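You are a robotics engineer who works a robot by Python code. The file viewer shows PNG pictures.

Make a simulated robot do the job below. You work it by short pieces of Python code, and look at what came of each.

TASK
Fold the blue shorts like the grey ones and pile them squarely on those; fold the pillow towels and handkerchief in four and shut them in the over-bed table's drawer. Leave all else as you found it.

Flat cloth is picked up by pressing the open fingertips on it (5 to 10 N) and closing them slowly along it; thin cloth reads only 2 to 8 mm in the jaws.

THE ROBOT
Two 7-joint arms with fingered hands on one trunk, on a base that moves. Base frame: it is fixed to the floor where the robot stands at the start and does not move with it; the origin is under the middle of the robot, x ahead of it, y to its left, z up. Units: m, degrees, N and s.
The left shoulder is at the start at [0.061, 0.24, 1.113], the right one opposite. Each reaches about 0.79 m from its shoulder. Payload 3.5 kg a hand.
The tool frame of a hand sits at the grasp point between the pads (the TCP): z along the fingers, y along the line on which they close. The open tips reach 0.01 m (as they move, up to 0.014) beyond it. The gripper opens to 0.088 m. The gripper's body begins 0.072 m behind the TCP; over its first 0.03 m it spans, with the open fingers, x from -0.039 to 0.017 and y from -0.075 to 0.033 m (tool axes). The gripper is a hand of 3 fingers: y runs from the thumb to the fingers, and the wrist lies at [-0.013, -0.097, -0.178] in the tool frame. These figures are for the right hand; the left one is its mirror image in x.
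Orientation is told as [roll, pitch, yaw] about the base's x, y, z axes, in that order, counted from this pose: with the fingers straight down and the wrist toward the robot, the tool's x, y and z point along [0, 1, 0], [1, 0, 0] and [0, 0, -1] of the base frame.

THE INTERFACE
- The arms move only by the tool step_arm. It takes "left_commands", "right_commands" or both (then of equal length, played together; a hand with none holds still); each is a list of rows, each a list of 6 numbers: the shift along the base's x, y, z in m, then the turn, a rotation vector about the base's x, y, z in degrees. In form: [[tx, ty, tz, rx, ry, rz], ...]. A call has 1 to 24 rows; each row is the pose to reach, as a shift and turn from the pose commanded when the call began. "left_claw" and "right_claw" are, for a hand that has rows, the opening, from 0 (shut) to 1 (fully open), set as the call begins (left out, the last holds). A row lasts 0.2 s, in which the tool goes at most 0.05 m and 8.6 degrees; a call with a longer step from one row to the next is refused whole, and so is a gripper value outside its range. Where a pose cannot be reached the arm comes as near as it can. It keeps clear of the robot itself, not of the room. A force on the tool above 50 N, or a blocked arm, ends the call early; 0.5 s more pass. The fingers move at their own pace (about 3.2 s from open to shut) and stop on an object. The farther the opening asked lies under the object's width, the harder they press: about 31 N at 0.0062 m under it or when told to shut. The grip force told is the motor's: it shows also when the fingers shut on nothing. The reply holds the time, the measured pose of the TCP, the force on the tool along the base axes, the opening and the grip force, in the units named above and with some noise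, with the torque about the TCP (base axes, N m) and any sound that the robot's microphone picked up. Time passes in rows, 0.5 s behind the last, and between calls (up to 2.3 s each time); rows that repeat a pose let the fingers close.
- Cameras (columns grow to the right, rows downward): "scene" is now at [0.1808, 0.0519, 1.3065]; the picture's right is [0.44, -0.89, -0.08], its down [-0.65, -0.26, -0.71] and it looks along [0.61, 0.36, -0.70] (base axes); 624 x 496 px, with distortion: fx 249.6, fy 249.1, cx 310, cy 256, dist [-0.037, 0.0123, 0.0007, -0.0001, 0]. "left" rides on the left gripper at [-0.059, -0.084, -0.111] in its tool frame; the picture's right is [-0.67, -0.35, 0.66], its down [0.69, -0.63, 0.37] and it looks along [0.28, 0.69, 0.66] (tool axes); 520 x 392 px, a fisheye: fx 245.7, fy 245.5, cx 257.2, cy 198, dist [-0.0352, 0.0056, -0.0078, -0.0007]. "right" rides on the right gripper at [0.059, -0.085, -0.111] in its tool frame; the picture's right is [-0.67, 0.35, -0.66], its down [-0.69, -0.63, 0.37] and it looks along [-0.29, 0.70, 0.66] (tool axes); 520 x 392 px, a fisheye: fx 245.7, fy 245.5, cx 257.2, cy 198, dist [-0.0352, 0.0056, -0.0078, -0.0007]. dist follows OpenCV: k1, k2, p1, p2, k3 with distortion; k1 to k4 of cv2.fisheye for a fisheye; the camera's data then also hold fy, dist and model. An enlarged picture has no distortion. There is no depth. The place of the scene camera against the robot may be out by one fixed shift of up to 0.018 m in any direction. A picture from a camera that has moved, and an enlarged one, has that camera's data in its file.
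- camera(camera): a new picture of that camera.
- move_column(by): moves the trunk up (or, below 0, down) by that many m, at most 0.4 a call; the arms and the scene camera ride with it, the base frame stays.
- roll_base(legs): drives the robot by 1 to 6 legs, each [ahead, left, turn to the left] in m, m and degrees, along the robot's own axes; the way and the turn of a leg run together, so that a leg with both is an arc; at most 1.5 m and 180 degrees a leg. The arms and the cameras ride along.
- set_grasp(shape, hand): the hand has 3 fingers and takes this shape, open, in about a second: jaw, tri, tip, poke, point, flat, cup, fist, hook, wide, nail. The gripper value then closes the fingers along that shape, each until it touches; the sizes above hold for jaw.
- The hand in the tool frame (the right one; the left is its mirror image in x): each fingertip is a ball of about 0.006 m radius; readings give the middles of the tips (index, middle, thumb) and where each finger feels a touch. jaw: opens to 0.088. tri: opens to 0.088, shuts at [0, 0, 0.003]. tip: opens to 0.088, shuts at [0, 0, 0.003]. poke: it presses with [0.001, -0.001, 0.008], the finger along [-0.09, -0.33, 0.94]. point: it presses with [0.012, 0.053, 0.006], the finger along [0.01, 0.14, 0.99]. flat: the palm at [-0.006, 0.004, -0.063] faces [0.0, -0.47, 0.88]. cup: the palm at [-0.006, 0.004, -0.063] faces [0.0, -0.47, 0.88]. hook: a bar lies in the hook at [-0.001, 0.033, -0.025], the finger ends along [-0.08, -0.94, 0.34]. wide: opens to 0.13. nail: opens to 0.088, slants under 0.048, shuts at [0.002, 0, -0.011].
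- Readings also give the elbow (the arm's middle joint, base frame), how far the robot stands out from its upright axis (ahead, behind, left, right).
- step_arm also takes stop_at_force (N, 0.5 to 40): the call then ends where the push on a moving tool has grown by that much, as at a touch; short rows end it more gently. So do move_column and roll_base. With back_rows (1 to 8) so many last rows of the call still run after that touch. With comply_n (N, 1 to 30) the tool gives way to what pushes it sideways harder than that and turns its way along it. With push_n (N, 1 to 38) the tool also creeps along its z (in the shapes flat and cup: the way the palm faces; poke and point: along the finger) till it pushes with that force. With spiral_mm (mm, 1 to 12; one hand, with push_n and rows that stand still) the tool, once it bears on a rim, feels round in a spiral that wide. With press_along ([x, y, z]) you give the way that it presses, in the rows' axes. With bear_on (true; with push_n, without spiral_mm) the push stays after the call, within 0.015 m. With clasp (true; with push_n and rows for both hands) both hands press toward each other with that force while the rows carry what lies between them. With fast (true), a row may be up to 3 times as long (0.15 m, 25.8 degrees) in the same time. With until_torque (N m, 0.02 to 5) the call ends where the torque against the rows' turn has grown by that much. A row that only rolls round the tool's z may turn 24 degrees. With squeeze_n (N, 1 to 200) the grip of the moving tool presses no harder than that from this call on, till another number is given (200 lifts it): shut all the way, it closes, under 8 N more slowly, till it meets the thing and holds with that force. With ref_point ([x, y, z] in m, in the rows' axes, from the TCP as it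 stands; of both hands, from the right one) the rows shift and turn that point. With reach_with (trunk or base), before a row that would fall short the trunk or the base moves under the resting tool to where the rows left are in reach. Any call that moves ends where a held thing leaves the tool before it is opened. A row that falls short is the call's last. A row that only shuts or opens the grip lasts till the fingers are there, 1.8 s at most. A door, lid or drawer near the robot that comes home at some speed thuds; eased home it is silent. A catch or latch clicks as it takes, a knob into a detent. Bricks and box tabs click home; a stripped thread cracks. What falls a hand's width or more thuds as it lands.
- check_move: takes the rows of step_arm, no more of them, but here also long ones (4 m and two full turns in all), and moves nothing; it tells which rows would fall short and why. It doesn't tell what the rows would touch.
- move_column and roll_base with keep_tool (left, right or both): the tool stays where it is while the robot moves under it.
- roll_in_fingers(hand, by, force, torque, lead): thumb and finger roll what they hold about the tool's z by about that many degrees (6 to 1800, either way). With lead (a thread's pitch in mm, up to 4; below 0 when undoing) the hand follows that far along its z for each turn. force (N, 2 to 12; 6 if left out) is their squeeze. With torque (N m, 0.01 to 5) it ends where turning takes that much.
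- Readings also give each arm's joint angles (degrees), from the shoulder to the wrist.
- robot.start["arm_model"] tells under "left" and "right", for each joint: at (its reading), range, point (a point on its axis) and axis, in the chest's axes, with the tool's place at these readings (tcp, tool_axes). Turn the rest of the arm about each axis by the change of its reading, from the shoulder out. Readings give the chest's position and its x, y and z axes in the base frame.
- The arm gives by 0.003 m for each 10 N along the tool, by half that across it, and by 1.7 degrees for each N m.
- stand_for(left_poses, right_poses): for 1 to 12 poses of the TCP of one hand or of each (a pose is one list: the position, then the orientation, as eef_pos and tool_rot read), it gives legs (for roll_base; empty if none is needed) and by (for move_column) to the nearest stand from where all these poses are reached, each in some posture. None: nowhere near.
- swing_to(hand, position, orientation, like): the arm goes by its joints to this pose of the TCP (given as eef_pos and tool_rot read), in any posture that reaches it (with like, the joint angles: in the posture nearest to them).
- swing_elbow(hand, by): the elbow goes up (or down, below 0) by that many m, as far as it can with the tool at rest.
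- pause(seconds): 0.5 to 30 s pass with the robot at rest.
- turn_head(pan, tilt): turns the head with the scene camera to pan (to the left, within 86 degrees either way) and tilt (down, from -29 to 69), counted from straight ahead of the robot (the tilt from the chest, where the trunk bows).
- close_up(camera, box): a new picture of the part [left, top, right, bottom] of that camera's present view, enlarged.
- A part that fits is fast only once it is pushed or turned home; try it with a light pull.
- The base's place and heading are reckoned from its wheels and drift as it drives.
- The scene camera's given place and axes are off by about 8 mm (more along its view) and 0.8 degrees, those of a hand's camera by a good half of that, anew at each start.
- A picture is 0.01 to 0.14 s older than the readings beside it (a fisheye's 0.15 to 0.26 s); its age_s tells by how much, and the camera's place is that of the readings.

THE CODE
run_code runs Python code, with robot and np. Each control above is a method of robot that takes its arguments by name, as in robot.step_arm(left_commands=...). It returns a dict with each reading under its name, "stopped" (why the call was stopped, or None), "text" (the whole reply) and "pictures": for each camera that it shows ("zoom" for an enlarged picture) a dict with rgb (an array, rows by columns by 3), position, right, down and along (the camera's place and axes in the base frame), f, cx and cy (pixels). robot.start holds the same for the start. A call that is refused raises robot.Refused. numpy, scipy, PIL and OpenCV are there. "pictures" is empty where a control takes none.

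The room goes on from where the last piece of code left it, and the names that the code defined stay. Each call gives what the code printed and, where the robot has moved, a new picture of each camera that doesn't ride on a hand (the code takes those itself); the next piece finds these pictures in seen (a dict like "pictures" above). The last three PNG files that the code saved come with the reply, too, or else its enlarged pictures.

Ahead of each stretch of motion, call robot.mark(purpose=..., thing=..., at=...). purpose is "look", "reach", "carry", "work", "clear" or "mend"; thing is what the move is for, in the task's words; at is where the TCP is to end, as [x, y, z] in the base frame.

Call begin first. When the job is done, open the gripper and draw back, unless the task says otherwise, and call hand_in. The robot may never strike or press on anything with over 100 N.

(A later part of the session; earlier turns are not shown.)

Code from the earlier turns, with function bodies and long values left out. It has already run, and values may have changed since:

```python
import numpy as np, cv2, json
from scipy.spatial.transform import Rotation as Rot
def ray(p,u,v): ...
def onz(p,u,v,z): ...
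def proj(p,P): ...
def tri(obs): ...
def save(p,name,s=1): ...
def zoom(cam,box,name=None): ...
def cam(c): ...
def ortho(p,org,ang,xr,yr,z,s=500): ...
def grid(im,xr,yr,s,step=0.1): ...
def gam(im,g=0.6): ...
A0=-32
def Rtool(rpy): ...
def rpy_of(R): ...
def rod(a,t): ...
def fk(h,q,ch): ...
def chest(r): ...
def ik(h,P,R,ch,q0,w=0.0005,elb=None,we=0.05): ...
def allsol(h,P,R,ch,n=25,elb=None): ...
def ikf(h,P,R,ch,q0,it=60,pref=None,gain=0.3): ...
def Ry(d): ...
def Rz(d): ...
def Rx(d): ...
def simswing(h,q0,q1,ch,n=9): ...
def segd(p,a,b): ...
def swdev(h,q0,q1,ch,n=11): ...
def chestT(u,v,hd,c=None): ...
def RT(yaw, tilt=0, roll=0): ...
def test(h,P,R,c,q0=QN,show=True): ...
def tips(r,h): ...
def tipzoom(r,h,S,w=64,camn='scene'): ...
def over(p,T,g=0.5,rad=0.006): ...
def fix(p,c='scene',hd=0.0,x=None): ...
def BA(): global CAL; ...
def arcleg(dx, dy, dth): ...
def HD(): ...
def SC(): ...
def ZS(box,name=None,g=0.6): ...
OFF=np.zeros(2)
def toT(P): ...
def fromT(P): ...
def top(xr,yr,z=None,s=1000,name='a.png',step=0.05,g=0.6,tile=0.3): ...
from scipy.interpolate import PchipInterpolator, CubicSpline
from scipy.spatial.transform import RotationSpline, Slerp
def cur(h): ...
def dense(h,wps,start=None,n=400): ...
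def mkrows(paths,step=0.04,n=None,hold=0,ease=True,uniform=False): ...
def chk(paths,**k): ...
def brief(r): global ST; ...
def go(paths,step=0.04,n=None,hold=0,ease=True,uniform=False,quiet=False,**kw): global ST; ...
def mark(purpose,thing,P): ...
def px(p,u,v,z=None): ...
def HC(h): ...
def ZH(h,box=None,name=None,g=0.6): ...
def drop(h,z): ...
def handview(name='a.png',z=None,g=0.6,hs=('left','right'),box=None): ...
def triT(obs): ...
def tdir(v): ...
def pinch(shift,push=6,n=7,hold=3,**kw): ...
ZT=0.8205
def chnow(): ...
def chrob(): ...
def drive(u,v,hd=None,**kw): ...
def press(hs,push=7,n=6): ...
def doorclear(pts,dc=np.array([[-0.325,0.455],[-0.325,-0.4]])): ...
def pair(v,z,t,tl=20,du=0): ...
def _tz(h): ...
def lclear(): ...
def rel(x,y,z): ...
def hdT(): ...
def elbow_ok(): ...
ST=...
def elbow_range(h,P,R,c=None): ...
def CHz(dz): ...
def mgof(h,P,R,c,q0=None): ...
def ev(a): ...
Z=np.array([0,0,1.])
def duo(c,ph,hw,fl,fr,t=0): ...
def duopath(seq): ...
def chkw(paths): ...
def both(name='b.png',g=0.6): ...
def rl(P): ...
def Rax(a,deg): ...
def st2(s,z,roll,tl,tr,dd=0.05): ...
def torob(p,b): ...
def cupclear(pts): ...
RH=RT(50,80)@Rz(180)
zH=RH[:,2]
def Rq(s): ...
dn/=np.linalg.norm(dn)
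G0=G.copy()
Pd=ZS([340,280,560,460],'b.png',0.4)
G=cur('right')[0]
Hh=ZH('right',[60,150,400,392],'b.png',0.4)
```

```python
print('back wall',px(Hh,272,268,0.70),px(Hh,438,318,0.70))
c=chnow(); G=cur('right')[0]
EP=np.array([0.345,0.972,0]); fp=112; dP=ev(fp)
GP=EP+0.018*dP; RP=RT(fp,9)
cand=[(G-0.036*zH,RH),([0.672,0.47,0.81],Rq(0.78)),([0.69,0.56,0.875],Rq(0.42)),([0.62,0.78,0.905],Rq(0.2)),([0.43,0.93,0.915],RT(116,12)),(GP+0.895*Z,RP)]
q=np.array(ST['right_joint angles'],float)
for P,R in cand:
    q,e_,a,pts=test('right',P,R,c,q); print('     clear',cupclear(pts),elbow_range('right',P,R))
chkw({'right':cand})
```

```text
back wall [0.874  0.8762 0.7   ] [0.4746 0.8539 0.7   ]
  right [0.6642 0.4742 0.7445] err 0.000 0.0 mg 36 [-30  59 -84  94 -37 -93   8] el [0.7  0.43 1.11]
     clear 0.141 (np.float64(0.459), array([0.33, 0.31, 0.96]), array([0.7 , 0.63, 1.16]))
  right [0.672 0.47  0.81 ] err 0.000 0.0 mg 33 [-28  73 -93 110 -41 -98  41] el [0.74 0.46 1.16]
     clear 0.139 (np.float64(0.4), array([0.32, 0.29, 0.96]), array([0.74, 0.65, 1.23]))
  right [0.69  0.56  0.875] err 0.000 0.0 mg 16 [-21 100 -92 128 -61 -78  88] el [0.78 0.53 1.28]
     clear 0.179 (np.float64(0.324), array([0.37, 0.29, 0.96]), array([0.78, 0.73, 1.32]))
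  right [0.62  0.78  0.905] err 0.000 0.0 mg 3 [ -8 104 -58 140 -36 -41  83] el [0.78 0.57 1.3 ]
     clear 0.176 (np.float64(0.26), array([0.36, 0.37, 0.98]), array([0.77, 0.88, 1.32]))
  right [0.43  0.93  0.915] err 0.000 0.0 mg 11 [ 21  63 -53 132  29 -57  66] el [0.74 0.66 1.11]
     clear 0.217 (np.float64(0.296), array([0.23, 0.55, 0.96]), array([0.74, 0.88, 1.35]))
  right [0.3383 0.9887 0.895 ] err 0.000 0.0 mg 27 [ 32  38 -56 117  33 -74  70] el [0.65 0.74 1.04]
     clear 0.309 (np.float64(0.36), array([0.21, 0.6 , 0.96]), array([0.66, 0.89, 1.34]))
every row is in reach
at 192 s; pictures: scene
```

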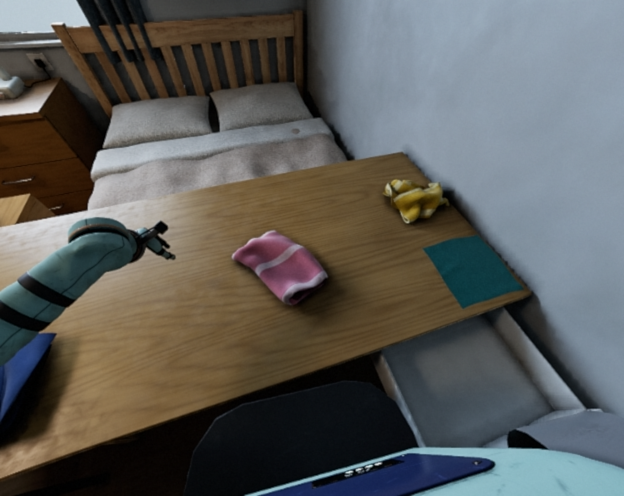

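```python
mark('clear','drawer handle',G-0.036*zH)
r=go({'right':[(G,None),(G,None),(G-0.008*zH,None),(G-0.04*zH,None)]},n=8,uniform=True,ease=False,right_claw=0.58,quiet=True)
cand=[([0.672,0.465,0.82],Rq(0.78)),([0.715,0.56,0.885],Rq(0.42)),([0.66,0.80,0.90],Rq(0.2)),([0.45,0.935,0.915],RT(116,12)),(GP+0.895*Z,RP)]
if chk({'right':cand}):
    mark('reach','pink pillow towel: near end',GP+0.835*Z)
    r=go({'right':cand})
    HV=handview('b.png',z=ZT+0.008,hs=('right',),box=[90,120,350,380]); both('a.png')
```

```text
Traceback (most recent call last):
  File "code87", line 5, in <module>
    if chk({'right':cand}):
       ~~~^^^^^^^^^^^^^^^^
  File "code19", line 42, in chk
    r=robot.check_move(**mkrows(paths,**k)); t=r['text']
                         ~~~~~~^^^^^^^^^^^
  File "code19", line 39, in mkrows
    raise ValueError('too long')
ValueError: too long
at 197 s; pictures: scene
```

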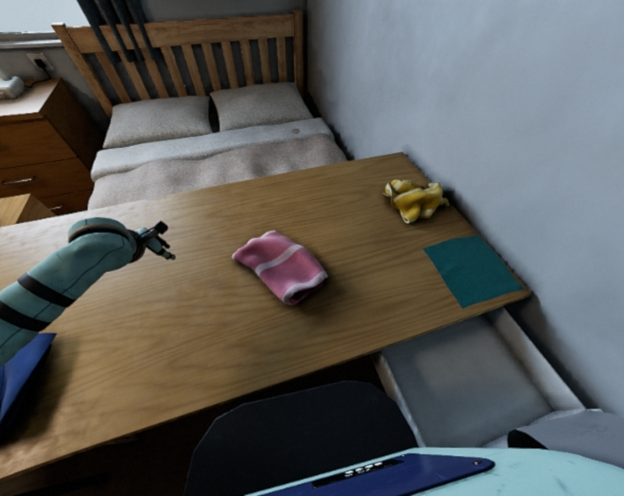

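```python
def golong(paths,step=0.04,uniform=False,**kw):
    global ST
    D={}
    for h,w in paths.items():
        f,g,L,P0,R0=dense(h,w)
        if uniform:
            Ps=np.array([P0]+[x[0] for x in w],float); Rs=[R0]
            for x in w: Rs.append(Rs[-1] if x[1] is None else x[1])
            t=np.linspace(0,1,len(Ps)); f=PchipInterpolator(t,Ps); g=Slerp(t,Rot.from_matrix(np.array(Rs)))
        D[h]=(f,g,L)
    N=max(3,int(np.ceil(max(x[2] for x in D.values())/step*1.1)))
    while True:
        s=np.arange(N+1)/N; s=np.clip(0.75*s+0.25*(0.5-0.5*np.cos(np.pi*s)),0,1)
        A={h:(f(s),g(s)) for h,(f,g,L) in D.items()}
        if all(np.linalg.norm(np.diff(P,axis=0),axis=1).max()<0.047 and np.degrees((R[1:]*R[:-1].inv()).magnitude()).max()<8.1 for P,R in A.values()): break
        N+=1
    k=int(np.ceil(N/24)); cuts=np.linspace(0,N,k+1).round().astype(int)
    for i,(a,b) in enumerate(zip(cuts[:-1],cuts[1:])):
        args={h+'_commands':np.hstack([(P[a+1:b+1]-P[a])@Rz(A0).T,(R[a+1:b+1]*R[a].inv()).as_rotvec(degrees=True)@Rz(A0).T]).round(5).tolist() for h,(P,R) in A.items()}
        r=robot.step_arm(**args,**(kw if i==0 else {k_:v for k_,v in kw.items() if 'claw' not in k_})); ST=r
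        if r['stopped'] or 'out of reach' in r['text']: break
    brief(r); return r
print(cur('right')[0],ST['right_width'])
if chkw({'right':cand}):
    mark('reach','pink pillow towel: near end',GP+0.835*Z)
    r=golong({'right':cand})
    HV=handview('b.png',z=ZT+0.008,hs=('right',),box=[90,120,350,380]); both('a.png')
```

```text
[0.662  0.4711 0.7448] 0.0515
every row is in reach
t 204.9 stopped: None baseT [0.234 0.586] 84.9 chest z 1.2518
  L [0.0358 1.1318 0.9425] y [-0.44  0.9  -0.07] z [ 0.34  0.09 -0.94] F [-0.5  0.8 -0.8] w 0.0275 g 0.0 q [ 34  51 -37 104  55 -85 110] el [-0.19  0.81  1.1 ]
  R [0.338  0.9885 0.8952] y [-0.37  0.92  0.15] z [-0.06  0.14 -0.99] F [ 0.  -0.8 -0.9] w 0.0517 g 0.0 q [ 35  41 -60 119  33 -74  75] el [0.66 0.75 1.06]
   ! right joints allow a turn about the tool's z of: [80.0, -50.0]
at 205 s; pictures: scene, b.png, a.png
```

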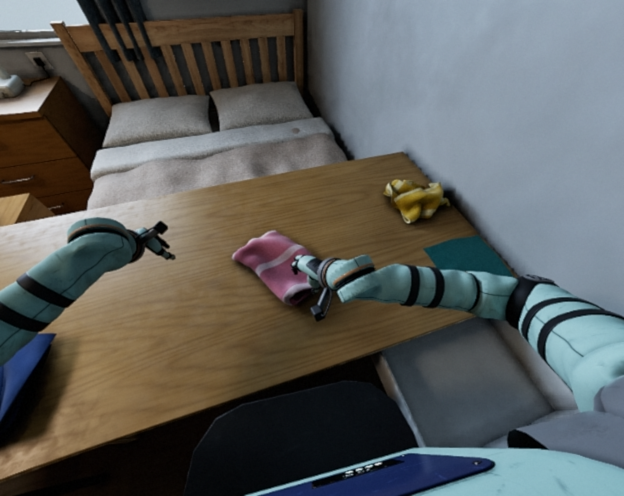

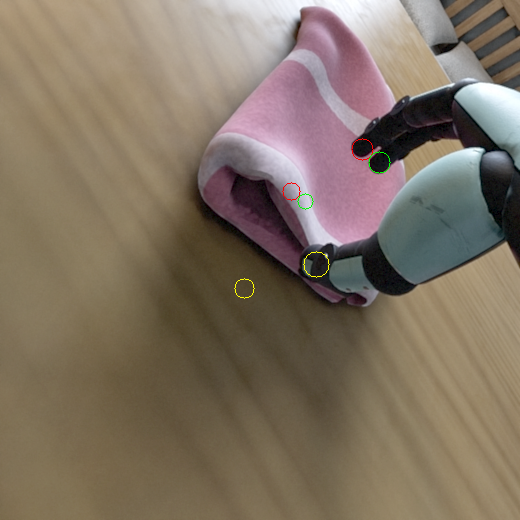

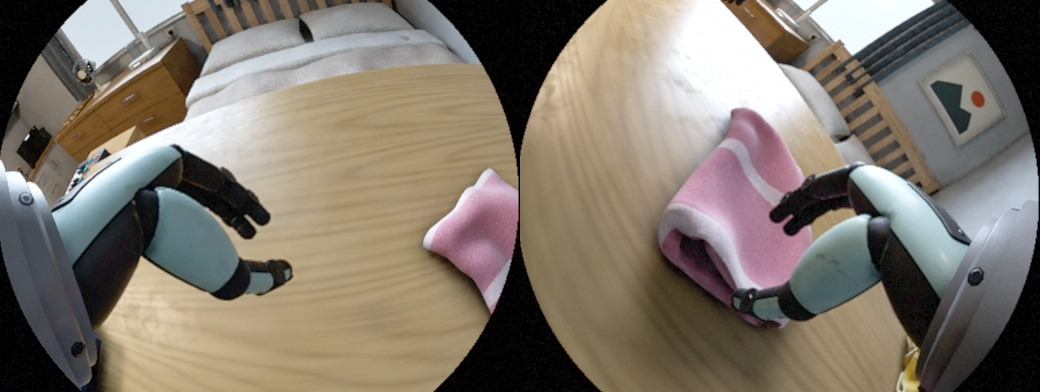

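```python
Eb=px(HV[0],268,252,ZT+0.004); print(Eb,px(HV[0],335,303,ZT+0.004),px(HV[0],205,205,ZT+0.006))
P=cur('right')[0]; th=toT(tips(ST,'right')[2]); gap=(Eb-th)[:2]@dP[:2]; print(gap)
GP=P+(gap-0.013)*dP; GP[2]=0; RP=RT(fp,11)
r=go({'right':[(GP+0.865*Z,RP),(GP+0.842*Z,RP)]},n=5,quiet=True)
r=press(['right'],n=6)
HV=handview('a.png',hs=('right',),box=[90,120,350,380])
th=toT(tips(ST,'right')[2])
if th[2]<0.8295:
    mark('work','pink pillow towel: grip the near end',GP+0.835*Z)
    r=pinch({'right':0.014*dP},push=7,n=9,hold=3); print(ST['right_fingertips'])
    HV=handview('b.png',hs=('right',),box=[90,120,350,380]); Pk=ZS([215,215,345,320],'c.png',0.5)
```

```text
[0.3452 0.9819 0.8245] [0.3976 1.0028 0.8245] [0.3039 0.9639 0.8265]
0.02388654031900774
t 207.6 stopped: None baseT [0.234 0.586] 84.9 chest z 1.2519
  L [0.036  1.1313 0.9428] y [-0.44  0.9  -0.07] z [ 0.34  0.09 -0.94] F [-0.3  0.7 -0.9] w 0.0275 g 0.1 q [ 34  51 -37 104  55 -84 110] el [-0.19  0.81  1.1 ]
  R [0.3343 0.9985 0.8363] y [-0.37  0.91  0.19] z [-0.07  0.18 -0.98] F [ 1.2 -0.4  6.5] w 0.0512 g 0.0 q [ 31  37 -63 108  20 -61  72] el [0.64 0.74 1.04]
   ! left_mean force: [0.04, 0.81, -0.89]
   ! right_mean force: [-0.25, -0.91, 1.92]
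   ! right_touch: [-, -, [0.0031, -0.036, 0.0105]]
   ! right joints allow a turn about the tool's z of: [80.0, -220.0]
right [[0.3191, 1.0253, 0.8387], [0.3304, 1.0316, 0.839], [0.3459, 0.97, 0.8276]]
t 210.5 stopped: None baseT [0.234 0.586] 84.9 chest z 1.2518
  L [0.0361 1.1315 0.9429] y [-0.44  0.9  -0.07] z [ 0.34  0.09 -0.94] F [-0.9  1.2  0.1] w 0.0275 g 0.0 q [ 34  51 -37 104  55 -85 110] el [-0.19  0.81  1.1 ]
  R [0.3295 1.0122 0.8371] y [-0.37  0.91  0.2 ] z [-0.07  0.18 -0.98] F [1.2 0.3 6.8] w 0.014 g 31.2 q [ 32  36 -63 105  21 -60  71] el [0.63 0.74 1.04]
   ! left_mean force: [-0.01, 1.23, -0.42]
   ! right_mean force: [0.13, -2.14, 7.46]
   ! right joints allow a turn about the tool's z of: [70.0, -220.0]
[[0.0057, 0.013, 0.0031], [-0.0097, 0.0142, 0.0018], [0.001, -0.0046, -0.0002]]
at 211 s; pictures: scene, a.png, b.png, c.png
```

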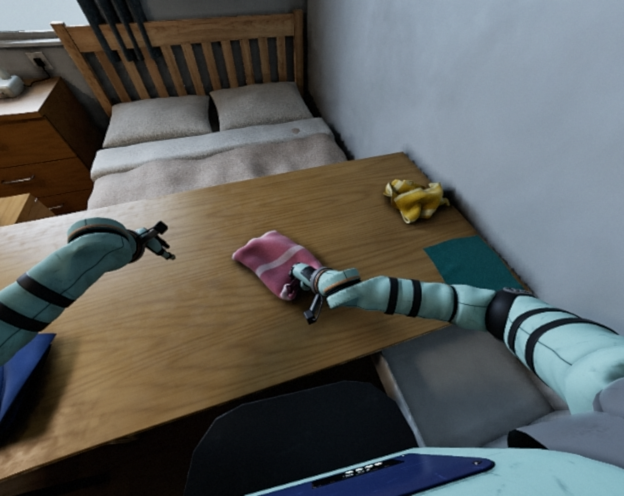

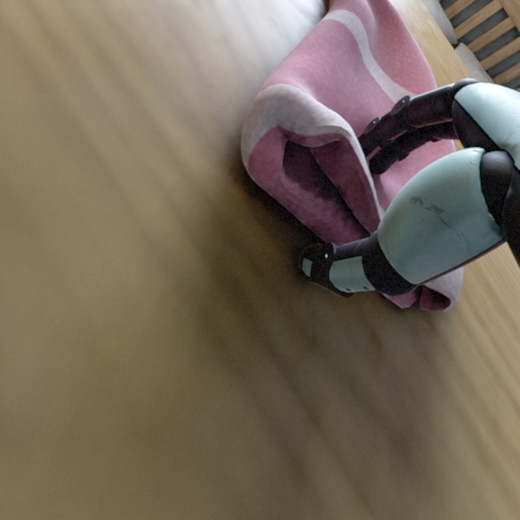

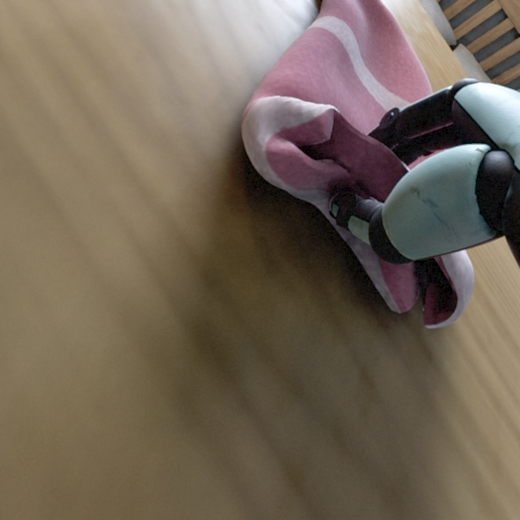

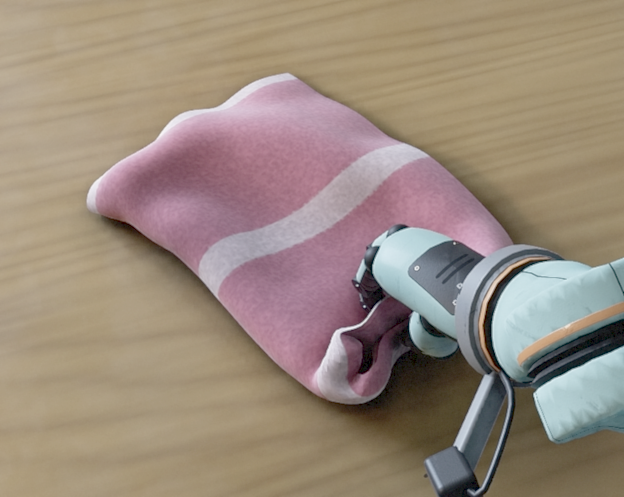

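```python
c=chnow()
up=[([0.322,1.04,0.93],RT(110,16)),([0.38,1.07,1.06],RT(100,14))]
car=[([0.66,1.0,1.075],RT(58,8)),([0.82,0.78,1.065],RT(22,8)),([0.835,0.712,0.99],RT(12,12))]
lay=[([0.835,0.712,0.925],RT(12,18)),([0.79,0.712,0.885],RT(12,22)),([0.72,0.712,0.81],RT(13,25)),([0.655,0.712,0.74],RT(15,25))]
q=np.array(ST['right_joint angles'],float)
for P,R in up+car+lay:
    q,e_,a,pts=test('right',P,R,c,q); print('     clear',cupclear(pts),elbow_range('right',P,R))
if chkw({'right':up+car+lay}):
    mark('carry','pink pillow towel: into the drawer',lay[-1][0])
    r=go({'right':up},step=0.025); both('a.png'); Pk=ZS([230,150,400,320],'c.png',0.5); print(ST['right_fingertips'])
```

```text
right [0.322 1.04  0.93 ] err 0.000 0.0 mg 31 [ 38  36 -56 113  29 -72  73] el [0.63 0.77 1.06]
     clear 0.323 (np.float64(0.377), array([0.21, 0.64, 0.96]), array([0.65, 0.89, 1.36]))
  right [0.38 1.07 1.06] err 0.000 0.0 mg 24 [ 49  43 -43 120  56 -95  82] el [0.66 0.81 1.12]
     clear 0.299 (np.float64(0.351), array([0.21, 0.73, 1.  ]), array([0.68, 0.83, 1.47]))
  right [0.66  1.    1.075] err 0.000 0.0 mg 19 [  26   79  -20  125   72 -100  104] el [0.77 0.66 1.21]
     clear 0.183 (np.float64(0.324), array([0.32, 0.65, 1.  ]), array([0.77, 0.86, 1.49]))
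  right [0.82  0.78  1.065] err 0.000 0.0 mg 9 [ -32   58   42  135   72 -117  106] el [0.73 0.45 1.14]
     clear 0.228 (np.float64(0.272), array([0.48, 0.44, 0.98]), array([0.73, 0.9 , 1.5 ]))
  right [0.835 0.712 0.99 ] err 0.000 0.0 mg 7 [ -30   28   41  136   42 -108   86] el [0.61 0.43 1.03]
     clear 0.207 (np.float64(0.272), array([0.47, 0.39, 0.96]), array([0.74, 0.89, 1.43]))
  right [0.835 0.712 0.925] err 0.000 0.0 mg 14 [-30  15  34 130  15 -85  75] el [0.55 0.43 1.  ]
     clear 0.209 (np.float64(0.302), array([0.42, 0.39, 0.96]), array([0.77, 0.88, 1.35]))
  right [0.79  0.712 0.885] err 0.000 0.0 mg 14 [-35  10  21 129  -6 -76  84] el [0.51 0.41 1.  ]
     clear 0.194 (np.float64(0.305), array([0.35, 0.39, 0.98]), array([0.78, 0.88, 1.27]))
  right [0.72  0.712 0.81 ] err 0.000 0.0 mg 25 [-39  10   1 119 -31 -73 108] el [0.5  0.4  1.01]
     clear 0.183 (np.float64(0.348), array([0.29, 0.4 , 1.01]), array([0.75, 0.86, 1.16]))
  right [0.655 0.712 0.74 ] err 0.000 0.0 mg 29 [-36   9 -11 105 -44 -76 126] el [0.49 0.41 1.  ]
     clear 0.198 (np.float64(0.405), array([0.27, 0.42, 1.01]), array([0.7 , 0.84, 1.08]))
every row is in reach
t 213.7 stopped: None baseT [0.234 0.586] 84.9 chest z 1.2519
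  L [0.0359 1.1317 0.9426] y [-0.44  0.9  -0.07] z [ 0.34  0.09 -0.94] F [-1.   1.1 -1.3] w 0.0275 g 0.1 q [ 34  51 -37 104  55 -85 110] el [-0.19  0.81  1.1 ]
  R [0.3797 1.0693 1.0575] y [-0.17  0.96  0.24] z [-0.05  0.23 -0.97] F [-0.5 -1.1 -1.3] w 0.0097 g 31.5 q [ 48  43 -42 121  56 -96  82] el [0.66 0.8  1.12]
   ! right joints allow a turn about the tool's z of: [50.0, -290.0]
[[0.005, 0.0121, 0.004], [-0.0097, 0.0142, 0.0018], [-0.0011, -0.0051, 0.0014]]
at 215 s; pictures: scene, a.png, c.png
```

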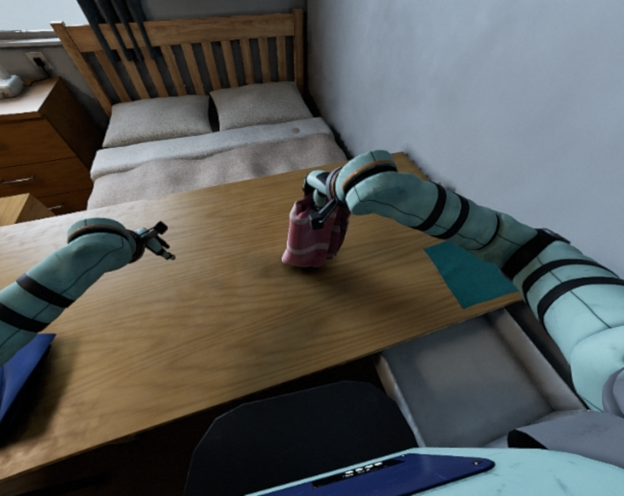

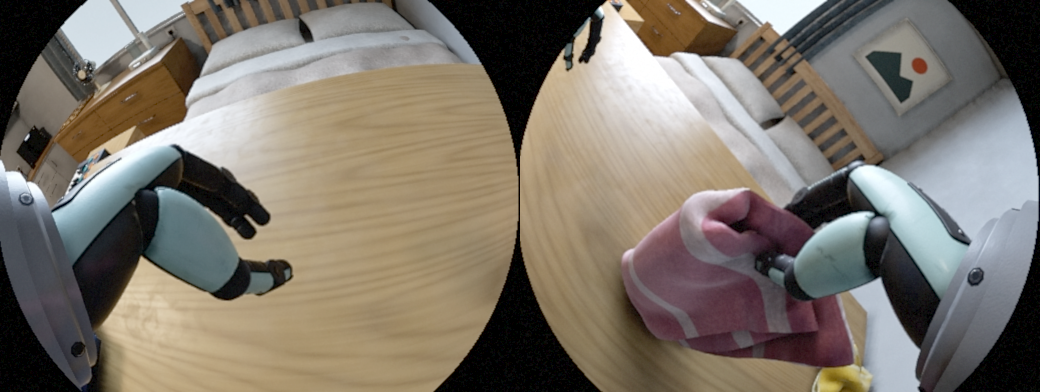

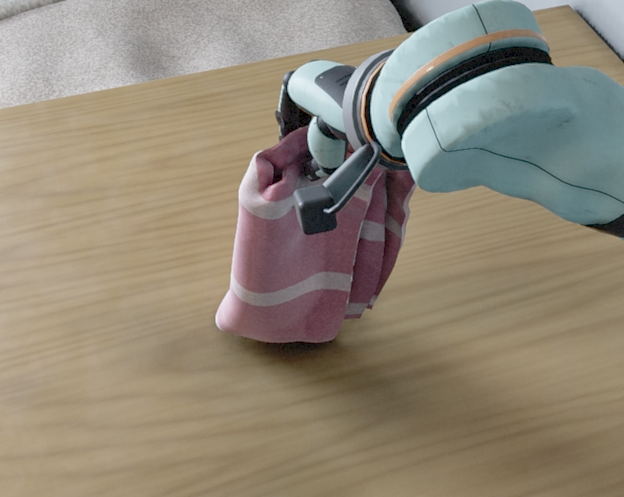

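```python
r=golong({'right':car[:2]+[([0.83,0.708,0.965],RT(12,14))]},step=0.033)
both('a.png'); Pk=ZS([400,250,600,430],'c.png',0.45); print(ST['right_fingertips'])
```

```text
t 220.3 stopped: None baseT [0.234 0.586] 84.9 chest z 1.2522
  L [0.0368 1.1313 0.943 ] y [-0.44  0.9  -0.07] z [ 0.33  0.09 -0.94] F [-0.   1.4 -0.9] w 0.0275 g 0.2 q [ 34  51 -37 104  55 -84 110] el [-0.19  0.82  1.1 ]
  R [0.8304 0.7078 0.9646] y [0.95 0.2  0.24] z [ 0.24  0.04 -0.97] F [ 0.3  0.1 -0.5] w 0.007 g 30.6 q [-49  51  27 134  37 -96 115] el [0.68 0.38 1.15]
   ! right joints allow a turn about the tool's z of: [180.0, -50.0]
[[0.0041, 0.0085, 0.0016], [-0.01, 0.0154, 0.0024], [-0.0089, -0.0038, 0.0002]]
at 221 s; pictures: scene, a.png, c.png
```

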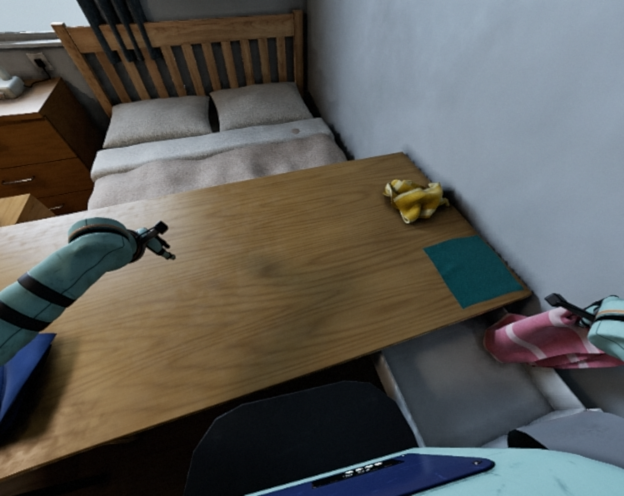

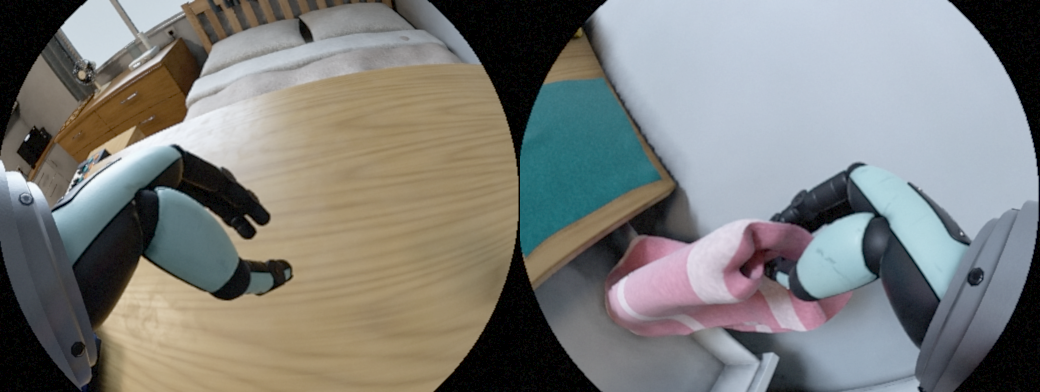

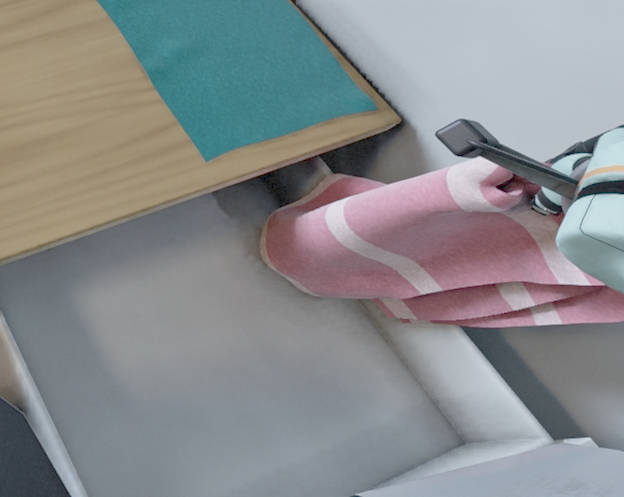

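```python
Rc=HC('right'); Zr=ZH('right',[60,200,260,392],'a.png',0.45)
for z in (0.74,0.76,0.78):
    print(z,[px(Pk,*uv,z).round(3) for uv in ((263,245),(335,175),(318,296),(385,315),(410,323))],[px(Rc,*uv,z).round(3) for uv in ((87,295),(118,237),(130,335))])
```

```text
0.74 [array([0.791, 0.747, 0.74 ]), array([0.919, 0.788, 0.74 ]), array([0.809, 0.69 , 0.74 ]), array([0.859, 0.657, 0.74 ]), array([0.877, 0.644, 0.74 ])] [array([0.804, 0.758, 0.74 ]), array([0.9  , 0.792, 0.74 ]), array([0.812, 0.685, 0.74 ])]
0.76 [array([0.775, 0.746, 0.76 ]), array([0.9  , 0.785, 0.76 ]), array([0.793, 0.69 , 0.76 ]), array([0.842, 0.658, 0.76 ]), array([0.859, 0.645, 0.76 ])] [array([0.799, 0.757, 0.76 ]), array([0.888, 0.789, 0.76 ]), array([0.806, 0.689, 0.76 ])]
0.78 [array([0.76 , 0.744, 0.78 ]), array([0.88 , 0.783, 0.78 ]), array([0.777, 0.69 , 0.78 ]), array([0.824, 0.659, 0.78 ]), array([0.841, 0.647, 0.78 ])] [array([0.793, 0.756, 0.78 ]), array([0.877, 0.786, 0.78 ]), array([0.8  , 0.693, 0.78 ])]
at 223 s; pictures: a.png
```

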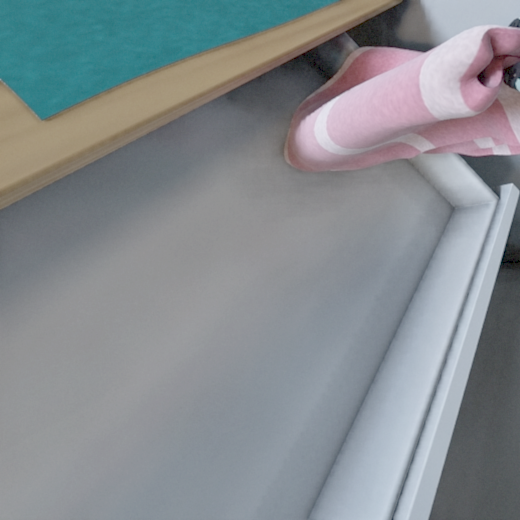

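```python
lay=[([0.812,0.712,0.935],RT(12,18)),([0.755,0.713,0.90],RT(12,22)),([0.685,0.714,0.84],RT(13,24)),([0.642,0.715,0.775],RT(14,22)),([0.635,0.715,0.745],RT(15,20))]
if chkw({'right':lay}):
    r=go({'right':lay},step=0.02)
    both('a.png'); Pk=ZS([360,280,600,470],'c.png',0.45); print(ST['right_fingertips'])
```

```text
every row is in reach
t 227.0 stopped: None baseT [0.234 0.586] 84.9 chest z 1.2524
  L [0.0361 1.1313 0.9427] y [-0.44  0.9  -0.07] z [ 0.34  0.09 -0.94] F [-1.4  1.  -1.1] w 0.0275 g 0.0 q [ 34  51 -37 104  55 -84 110] el [-0.19  0.82  1.1 ]
  R [0.6345 0.7145 0.7453] y [0.91 0.24 0.35] z [ 0.34  0.09 -0.94] F [-0.1 -0.3  0. ] w 0.0065 g 31.0 q [-32  25 -26 110 -21 -97 141] el [0.57 0.42 1.01]
   ! right joints allow a turn about the tool's z of: [60.0, -180.0]
[[0.0058, 0.0079, 0.0035], [-0.0098, 0.0149, 0.0045], [-0.0089, -0.0038, 0.0002]]
at 227 s; pictures: scene, a.png, c.png
```

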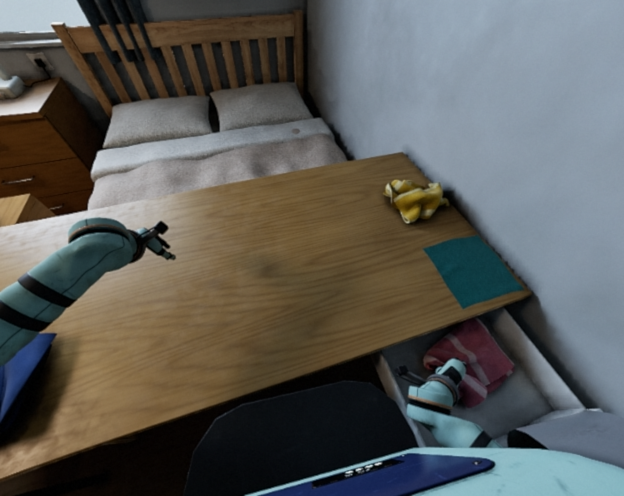

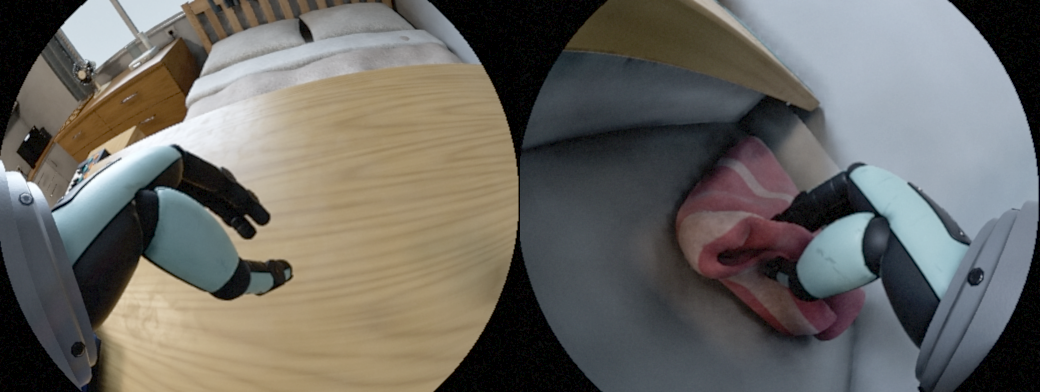

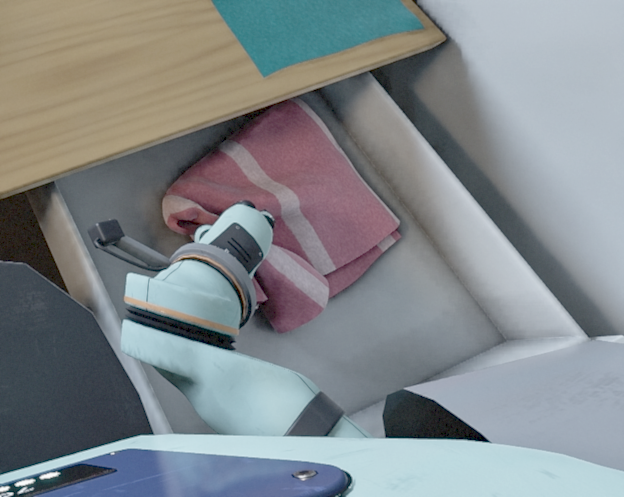

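```python
P,R=cur('right')
pth={'right':[(P+[0,0,-0.008],None),(P+[-0.003,0,-0.012],RT(15,18)),(P+[-0.02,0,-0.004],RT(15,14)),(P+[-0.04,0,0.025],RT(15,12)),(P+[-0.035,0.0,0.085],RT(18,8))]}
if chkw(pth):
    mark('clear','pink pillow towel',P+[-0.035,0,0.085])
    r=go(pth,n=13,uniform=True,ease=False,right_claw=0.42)
    Pa=ZH('right',[60,110,340,390],'a.png',0.45); Pk=ZS([400,300,550,420],'c.png',0.45)
```

```text
every row is in reach
t 230.6 stopped: None baseT [0.234 0.586] 84.9 chest z 1.2527
  L [0.036  1.1312 0.9428] y [-0.44  0.9  -0.07] z [ 0.34  0.09 -0.94] F [-0.2  0.7 -0.7] w 0.0275 g 0.0 q [ 34  51 -37 104  55 -84 110] el [-0.19  0.82  1.1 ]
  R [0.5993 0.7147 0.8301] y [0.94 0.31 0.13] z [ 0.13  0.04 -0.99] F [ 0.1  0.4 -0.4] w 0.038 g 0.0 q [ -38   26  -21  135   -3 -106  124] el [0.57 0.39 1.03]
   ! right joints allow a turn about the tool's z of: [40.0, -130.0]
at 231 s; pictures: scene, a.png, c.png
```

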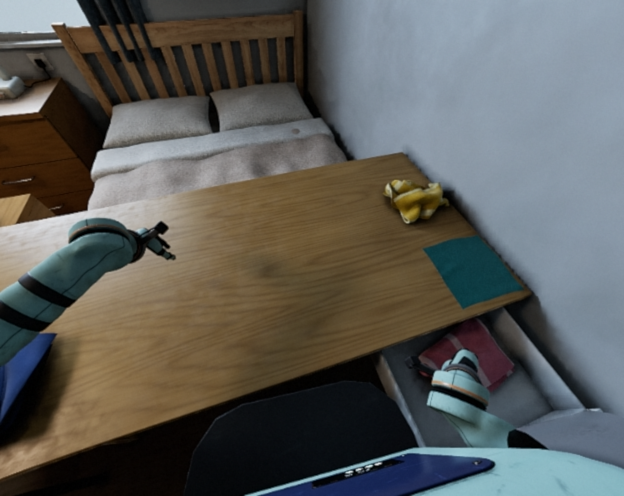

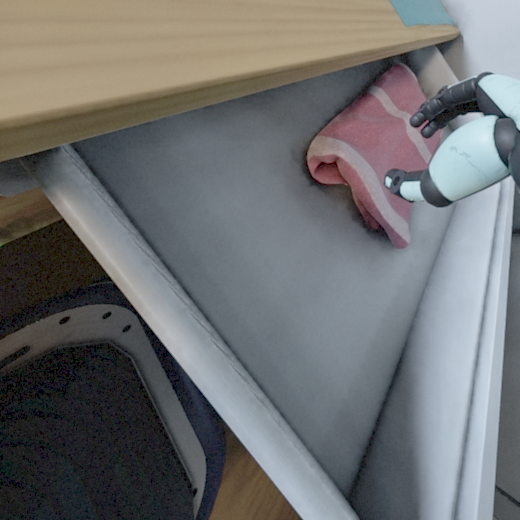

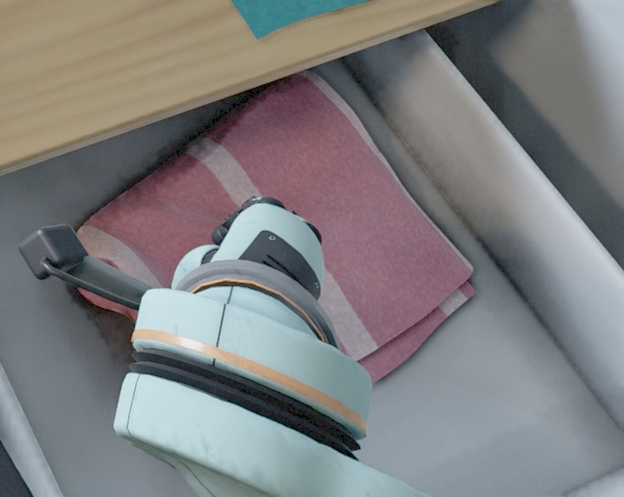

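```python
Pa2=ZH('right',[200,130,320,260],'a.png',0.45)
xr=(0.5,0.9);yr=(0.54,0.88)
a=grid(gam(ortho(Pa,OFF,A0,xr,yr,0.712,1500),0.45),xr,yr,1500,0.05); b=grid(gam(ortho(Pk,OFF,A0,xr,yr,0.712,1500),0.45),xr,yr,1500,0.05)
save(np.hstack([a,b]),'b.png')
```

```text
at 231 s; pictures: a.png, b.png
```

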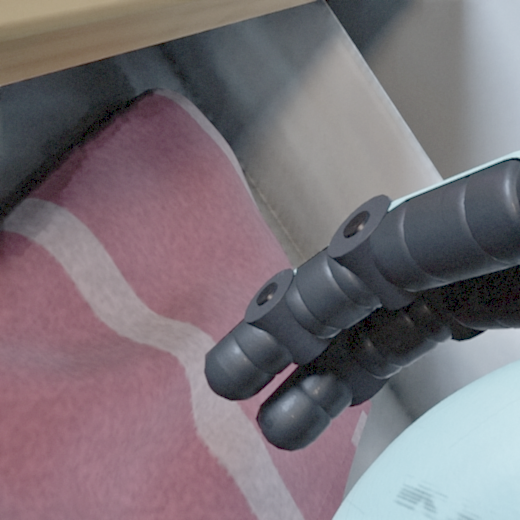

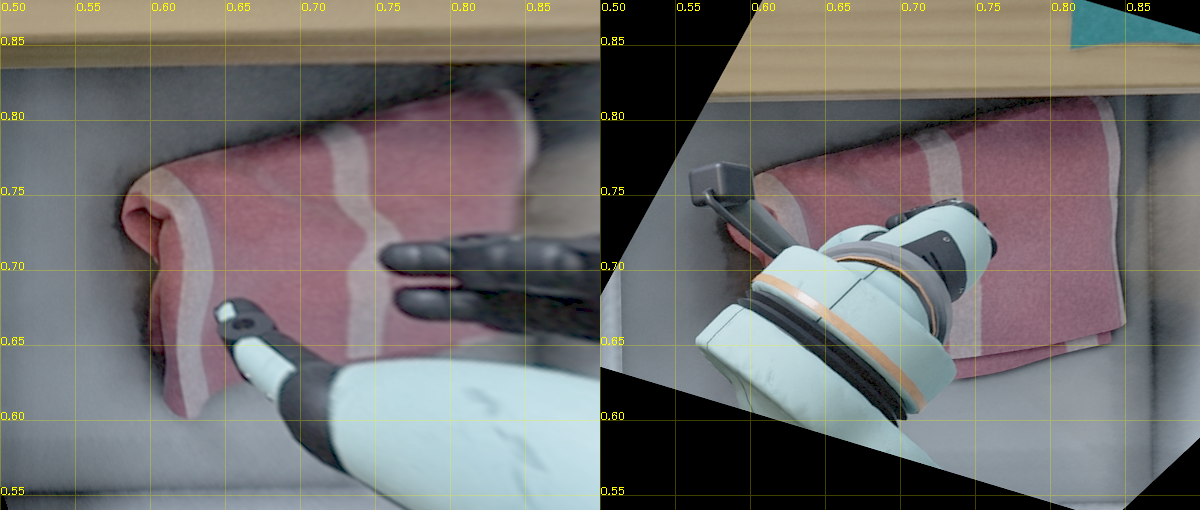

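```python
RQ=RT(5,7)
pth={'right':[([0.612,0.66,0.80],RT(10,7)),([0.618,0.625,0.755],RQ)]}
if chkw({'right':pth['right']+[([0.618,0.625,0.70],None)]}):
    mark('mend','pink pillow towel: top half overhangs',[0.618,0.625,0.712])
    r=go(pth,step=0.03,right_claw=0.33)
    HV=handview('a.png',z=0.708,hs=('right',),box=[100,130,340,370],g=0.45)
    xr=(0.52,0.75);yr=(0.55,0.80)
    save(grid(gam(ortho(HV[0],OFF,A0,xr,yr,0.708,2400),0.45),xr,yr,2400,0.025),'b.png')
```

```text
every row is in reach
t 232.1 stopped: None baseT [0.234 0.586] 84.9 chest z 1.2527
  L [0.0361 1.131  0.9429] y [-0.44  0.9  -0.07] z [ 0.34  0.09 -0.94] F [-0.3  0.7 -1.3] w 0.0275 g 0.1 q [ 34  51 -37 104  55 -84 110] el [-0.19  0.82  1.1 ]
  R [0.618  0.625  0.7544] y [0.99 0.08 0.13] z [ 0.12  0.02 -0.99] F [ 0.4 -0.8  0.2] w 0.0278 g 0.0 q [-46  26 -21 121 -11 -94 141] el [0.55 0.36 1.06]
   ! right joints allow a turn about the tool's z of: [40.0, -190.0]
at 232 s; pictures: scene, a.png, b.png
```

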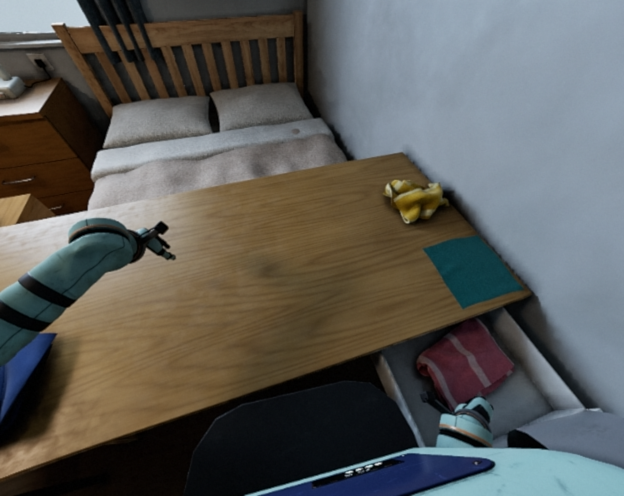

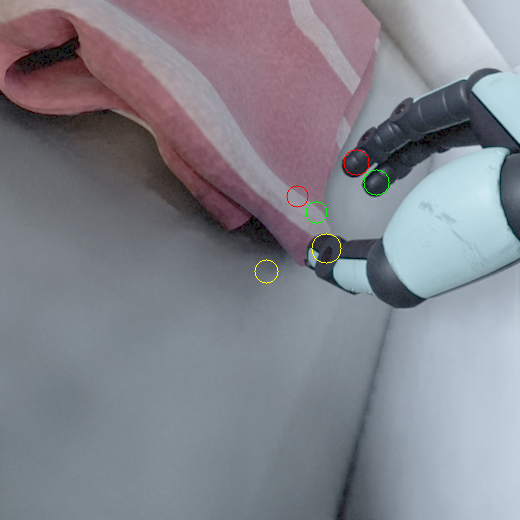

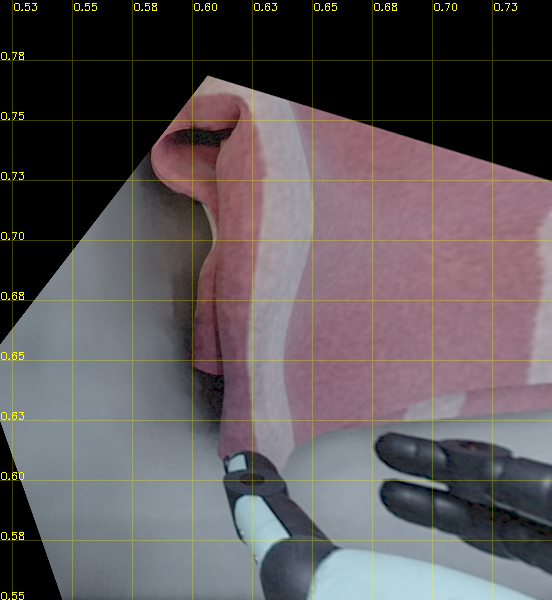

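```python
r=go({'right':[([0.612,0.627,0.722],RQ)]},n=3,quiet=True)
r=press(['right'],push=5,n=8)
HV=handview('a.png',hs=('right',),box=[100,130,340,370],g=0.45)
r=pinch({'right':[0.008,0,0]},push=5,n=5,hold=3); print(ST['right_fingertips'])
HV=handview('b.png',hs=('right',),box=[100,130,340,370],g=0.45)
```

```text
t 234.9 stopped: None baseT [0.234 0.586] 84.9 chest z 1.2527
  L [0.0358 1.131  0.9428] y [-0.44  0.9  -0.07] z [ 0.34  0.09 -0.94] F [-0.3  0.8 -1.4] w 0.0275 g 0.1 q [ 34  51 -37 104  55 -84 110] el [-0.19  0.82  1.1 ]
  R [0.612  0.6278 0.7166] y [0.99 0.08 0.12] z [ 0.12  0.01 -0.99] F [ 0.3 -0.5  4.3] w 0.029 g 0.1 q [-43  23 -23 112 -13 -90 142] el [0.55 0.37 1.04]
   ! left_mean force: [0.1, 0.79, -1.34]
   ! right_mean force: [0.03, -0.31, 1.81]
   ! right joints allow a turn about the tool's z of: [50.0, -200.0]
right [[0.6322, 0.634, 0.7151], [0.6325, 0.6206, 0.7159], [0.5918, 0.6262, 0.7115]]
t 237.0 stopped: None baseT [0.234 0.586] 84.9 chest z 1.2527
  L [0.0358 1.1309 0.9429] y [-0.44  0.9  -0.07] z [ 0.34  0.09 -0.94] F [-0.3  0.9 -1.4] w 0.0275 g 0.0 q [ 34  51 -37 104  55 -84 110] el [-0.19  0.82  1.1 ]
  R [0.6199 0.6274 0.718 ] y [0.99 0.08 0.12] z [ 0.12  0.01 -0.99] F [ 0.3 -1.5  3.1] w 0.0 g 31.2 q [-43  24 -22 112 -13 -89 142] el [0.55 0.37 1.05]
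   ! left_mean force: [0.14, 0.81, -1.33]
   ! right_mean force: [-0.32, -1.08, 4.78]
   ! right joints allow a turn about the tool's z of: [50.0, -200.0]
[[0.005, 0.004, 0.0028], [-0.0091, 0.0025, 0.0038], [0.0005, -0.0075, 0.0035]]
at 237 s; pictures: scene, a.png, b.png
```

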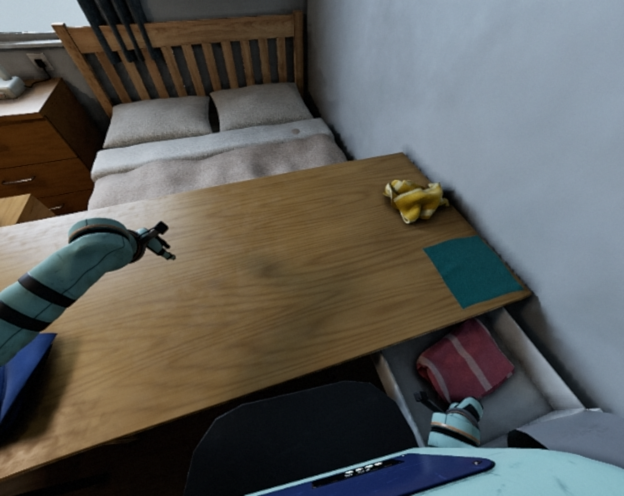

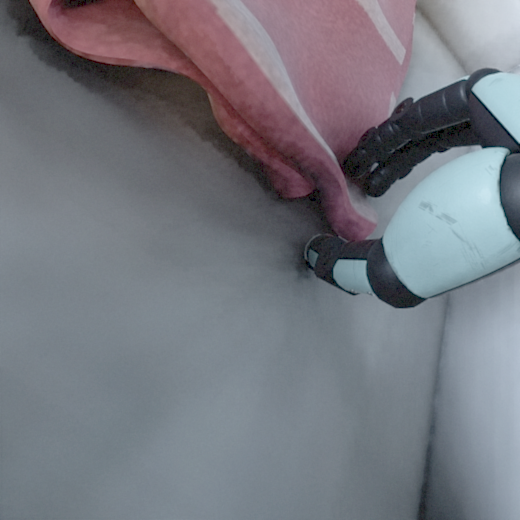

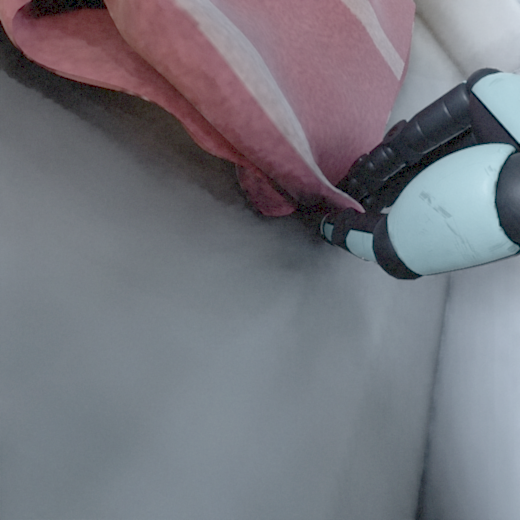

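```python
P,R=cur('right')
r=go({'right':[(P+[0.0,0.012,0.04],RT(5,12)),(P+[0.0,0.05,0.065],RT(5,15))]},step=0.015)
HV=handview('b.png',hs=('right',),box=[60,130,320,390],g=0.45); Pk=ZS([400,300,550,420],'c.png',0.45)
```

```text
t 238.7 stopped: None baseT [0.234 0.586] 84.9 chest z 1.2525
  L [0.0359 1.1314 0.9427] y [-0.44  0.9  -0.07] z [ 0.34  0.09 -0.94] F [-0.3  0.8 -1.4] w 0.0275 g 0.0 q [ 34  51 -37 104  55 -84 110] el [-0.19  0.82  1.1 ]
  R [0.6206 0.6774 0.7814] y [0.96 0.09 0.26] z [ 0.26  0.02 -0.97] F [ 0.4 -1.6 -0.9] w 0.0 g 31.3 q [ -40   18  -20  122  -16 -102  136] el [0.53 0.38 1.03]
   ! right joints allow a turn about the tool's z of: [40.0, -180.0]
at 239 s; pictures: scene, b.png, c.png
```

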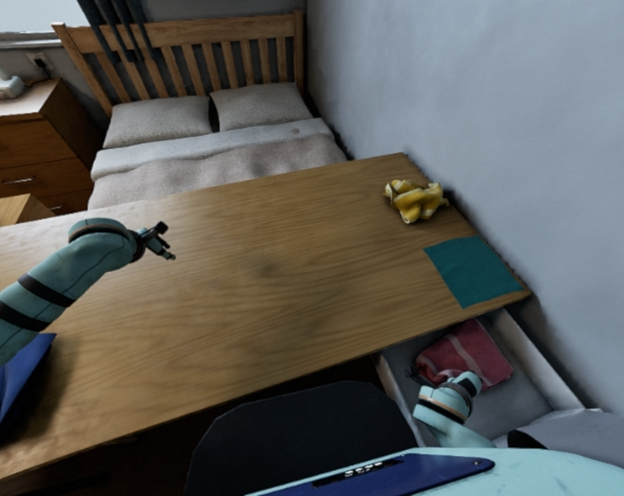

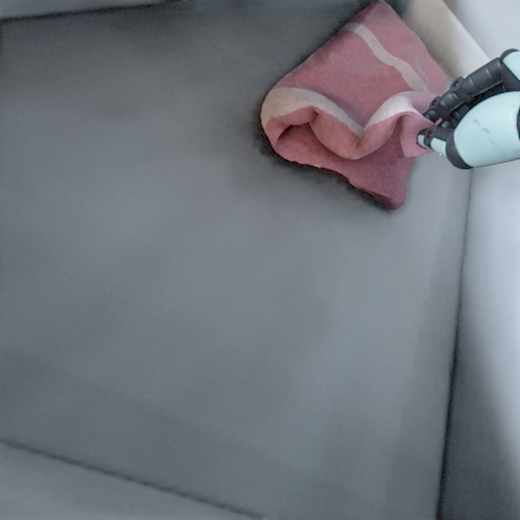

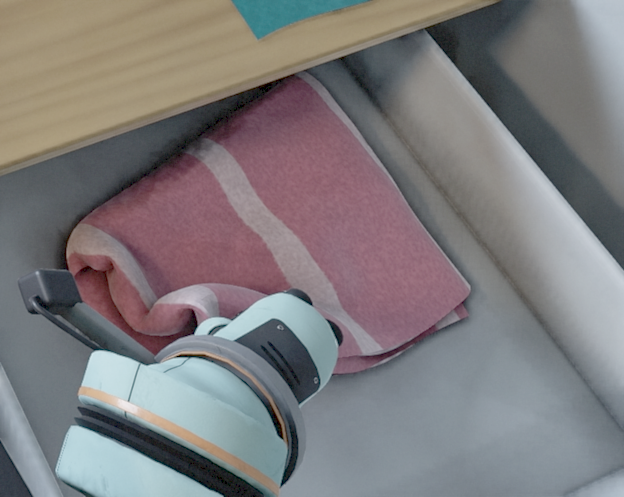

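```python
pth={'right':[([0.622,0.70,0.835],RT(5,12)),([0.624,0.765,0.858],RT(8,10))]}
if chkw(pth):
    r=go(pth,step=0.015)
    HV=handview('b.png',hs=('right',),box=[60,130,320,390],g=0.45); Pk=ZS([380,290,550,425],'c.png',0.45)
```

```text
every row is in reach
t 241.4 stopped: None baseT [0.234 0.586] 84.9 chest z 1.2518
  L [0.0361 1.1315 0.9426] y [-0.44  0.9  -0.07] z [ 0.34  0.09 -0.94] F [ 0.3  0.9 -0.3] w 0.0275 g 0.0 q [ 34  51 -37 104  55 -84 110] el [-0.19  0.82  1.1 ]
  R [0.624  0.7657 0.8581] y [0.97 0.14 0.18] z [ 0.17  0.02 -0.98] F [-0.4  0.5 -0.8] w 0.0 g 31.3 q [ -27   13  -11  134    1 -118  119] el [0.52 0.45 0.98]
   ! right joints allow a turn about the tool's z of: [30.0, -130.0]
at 242 s; pictures: scene, b.png, c.png
```

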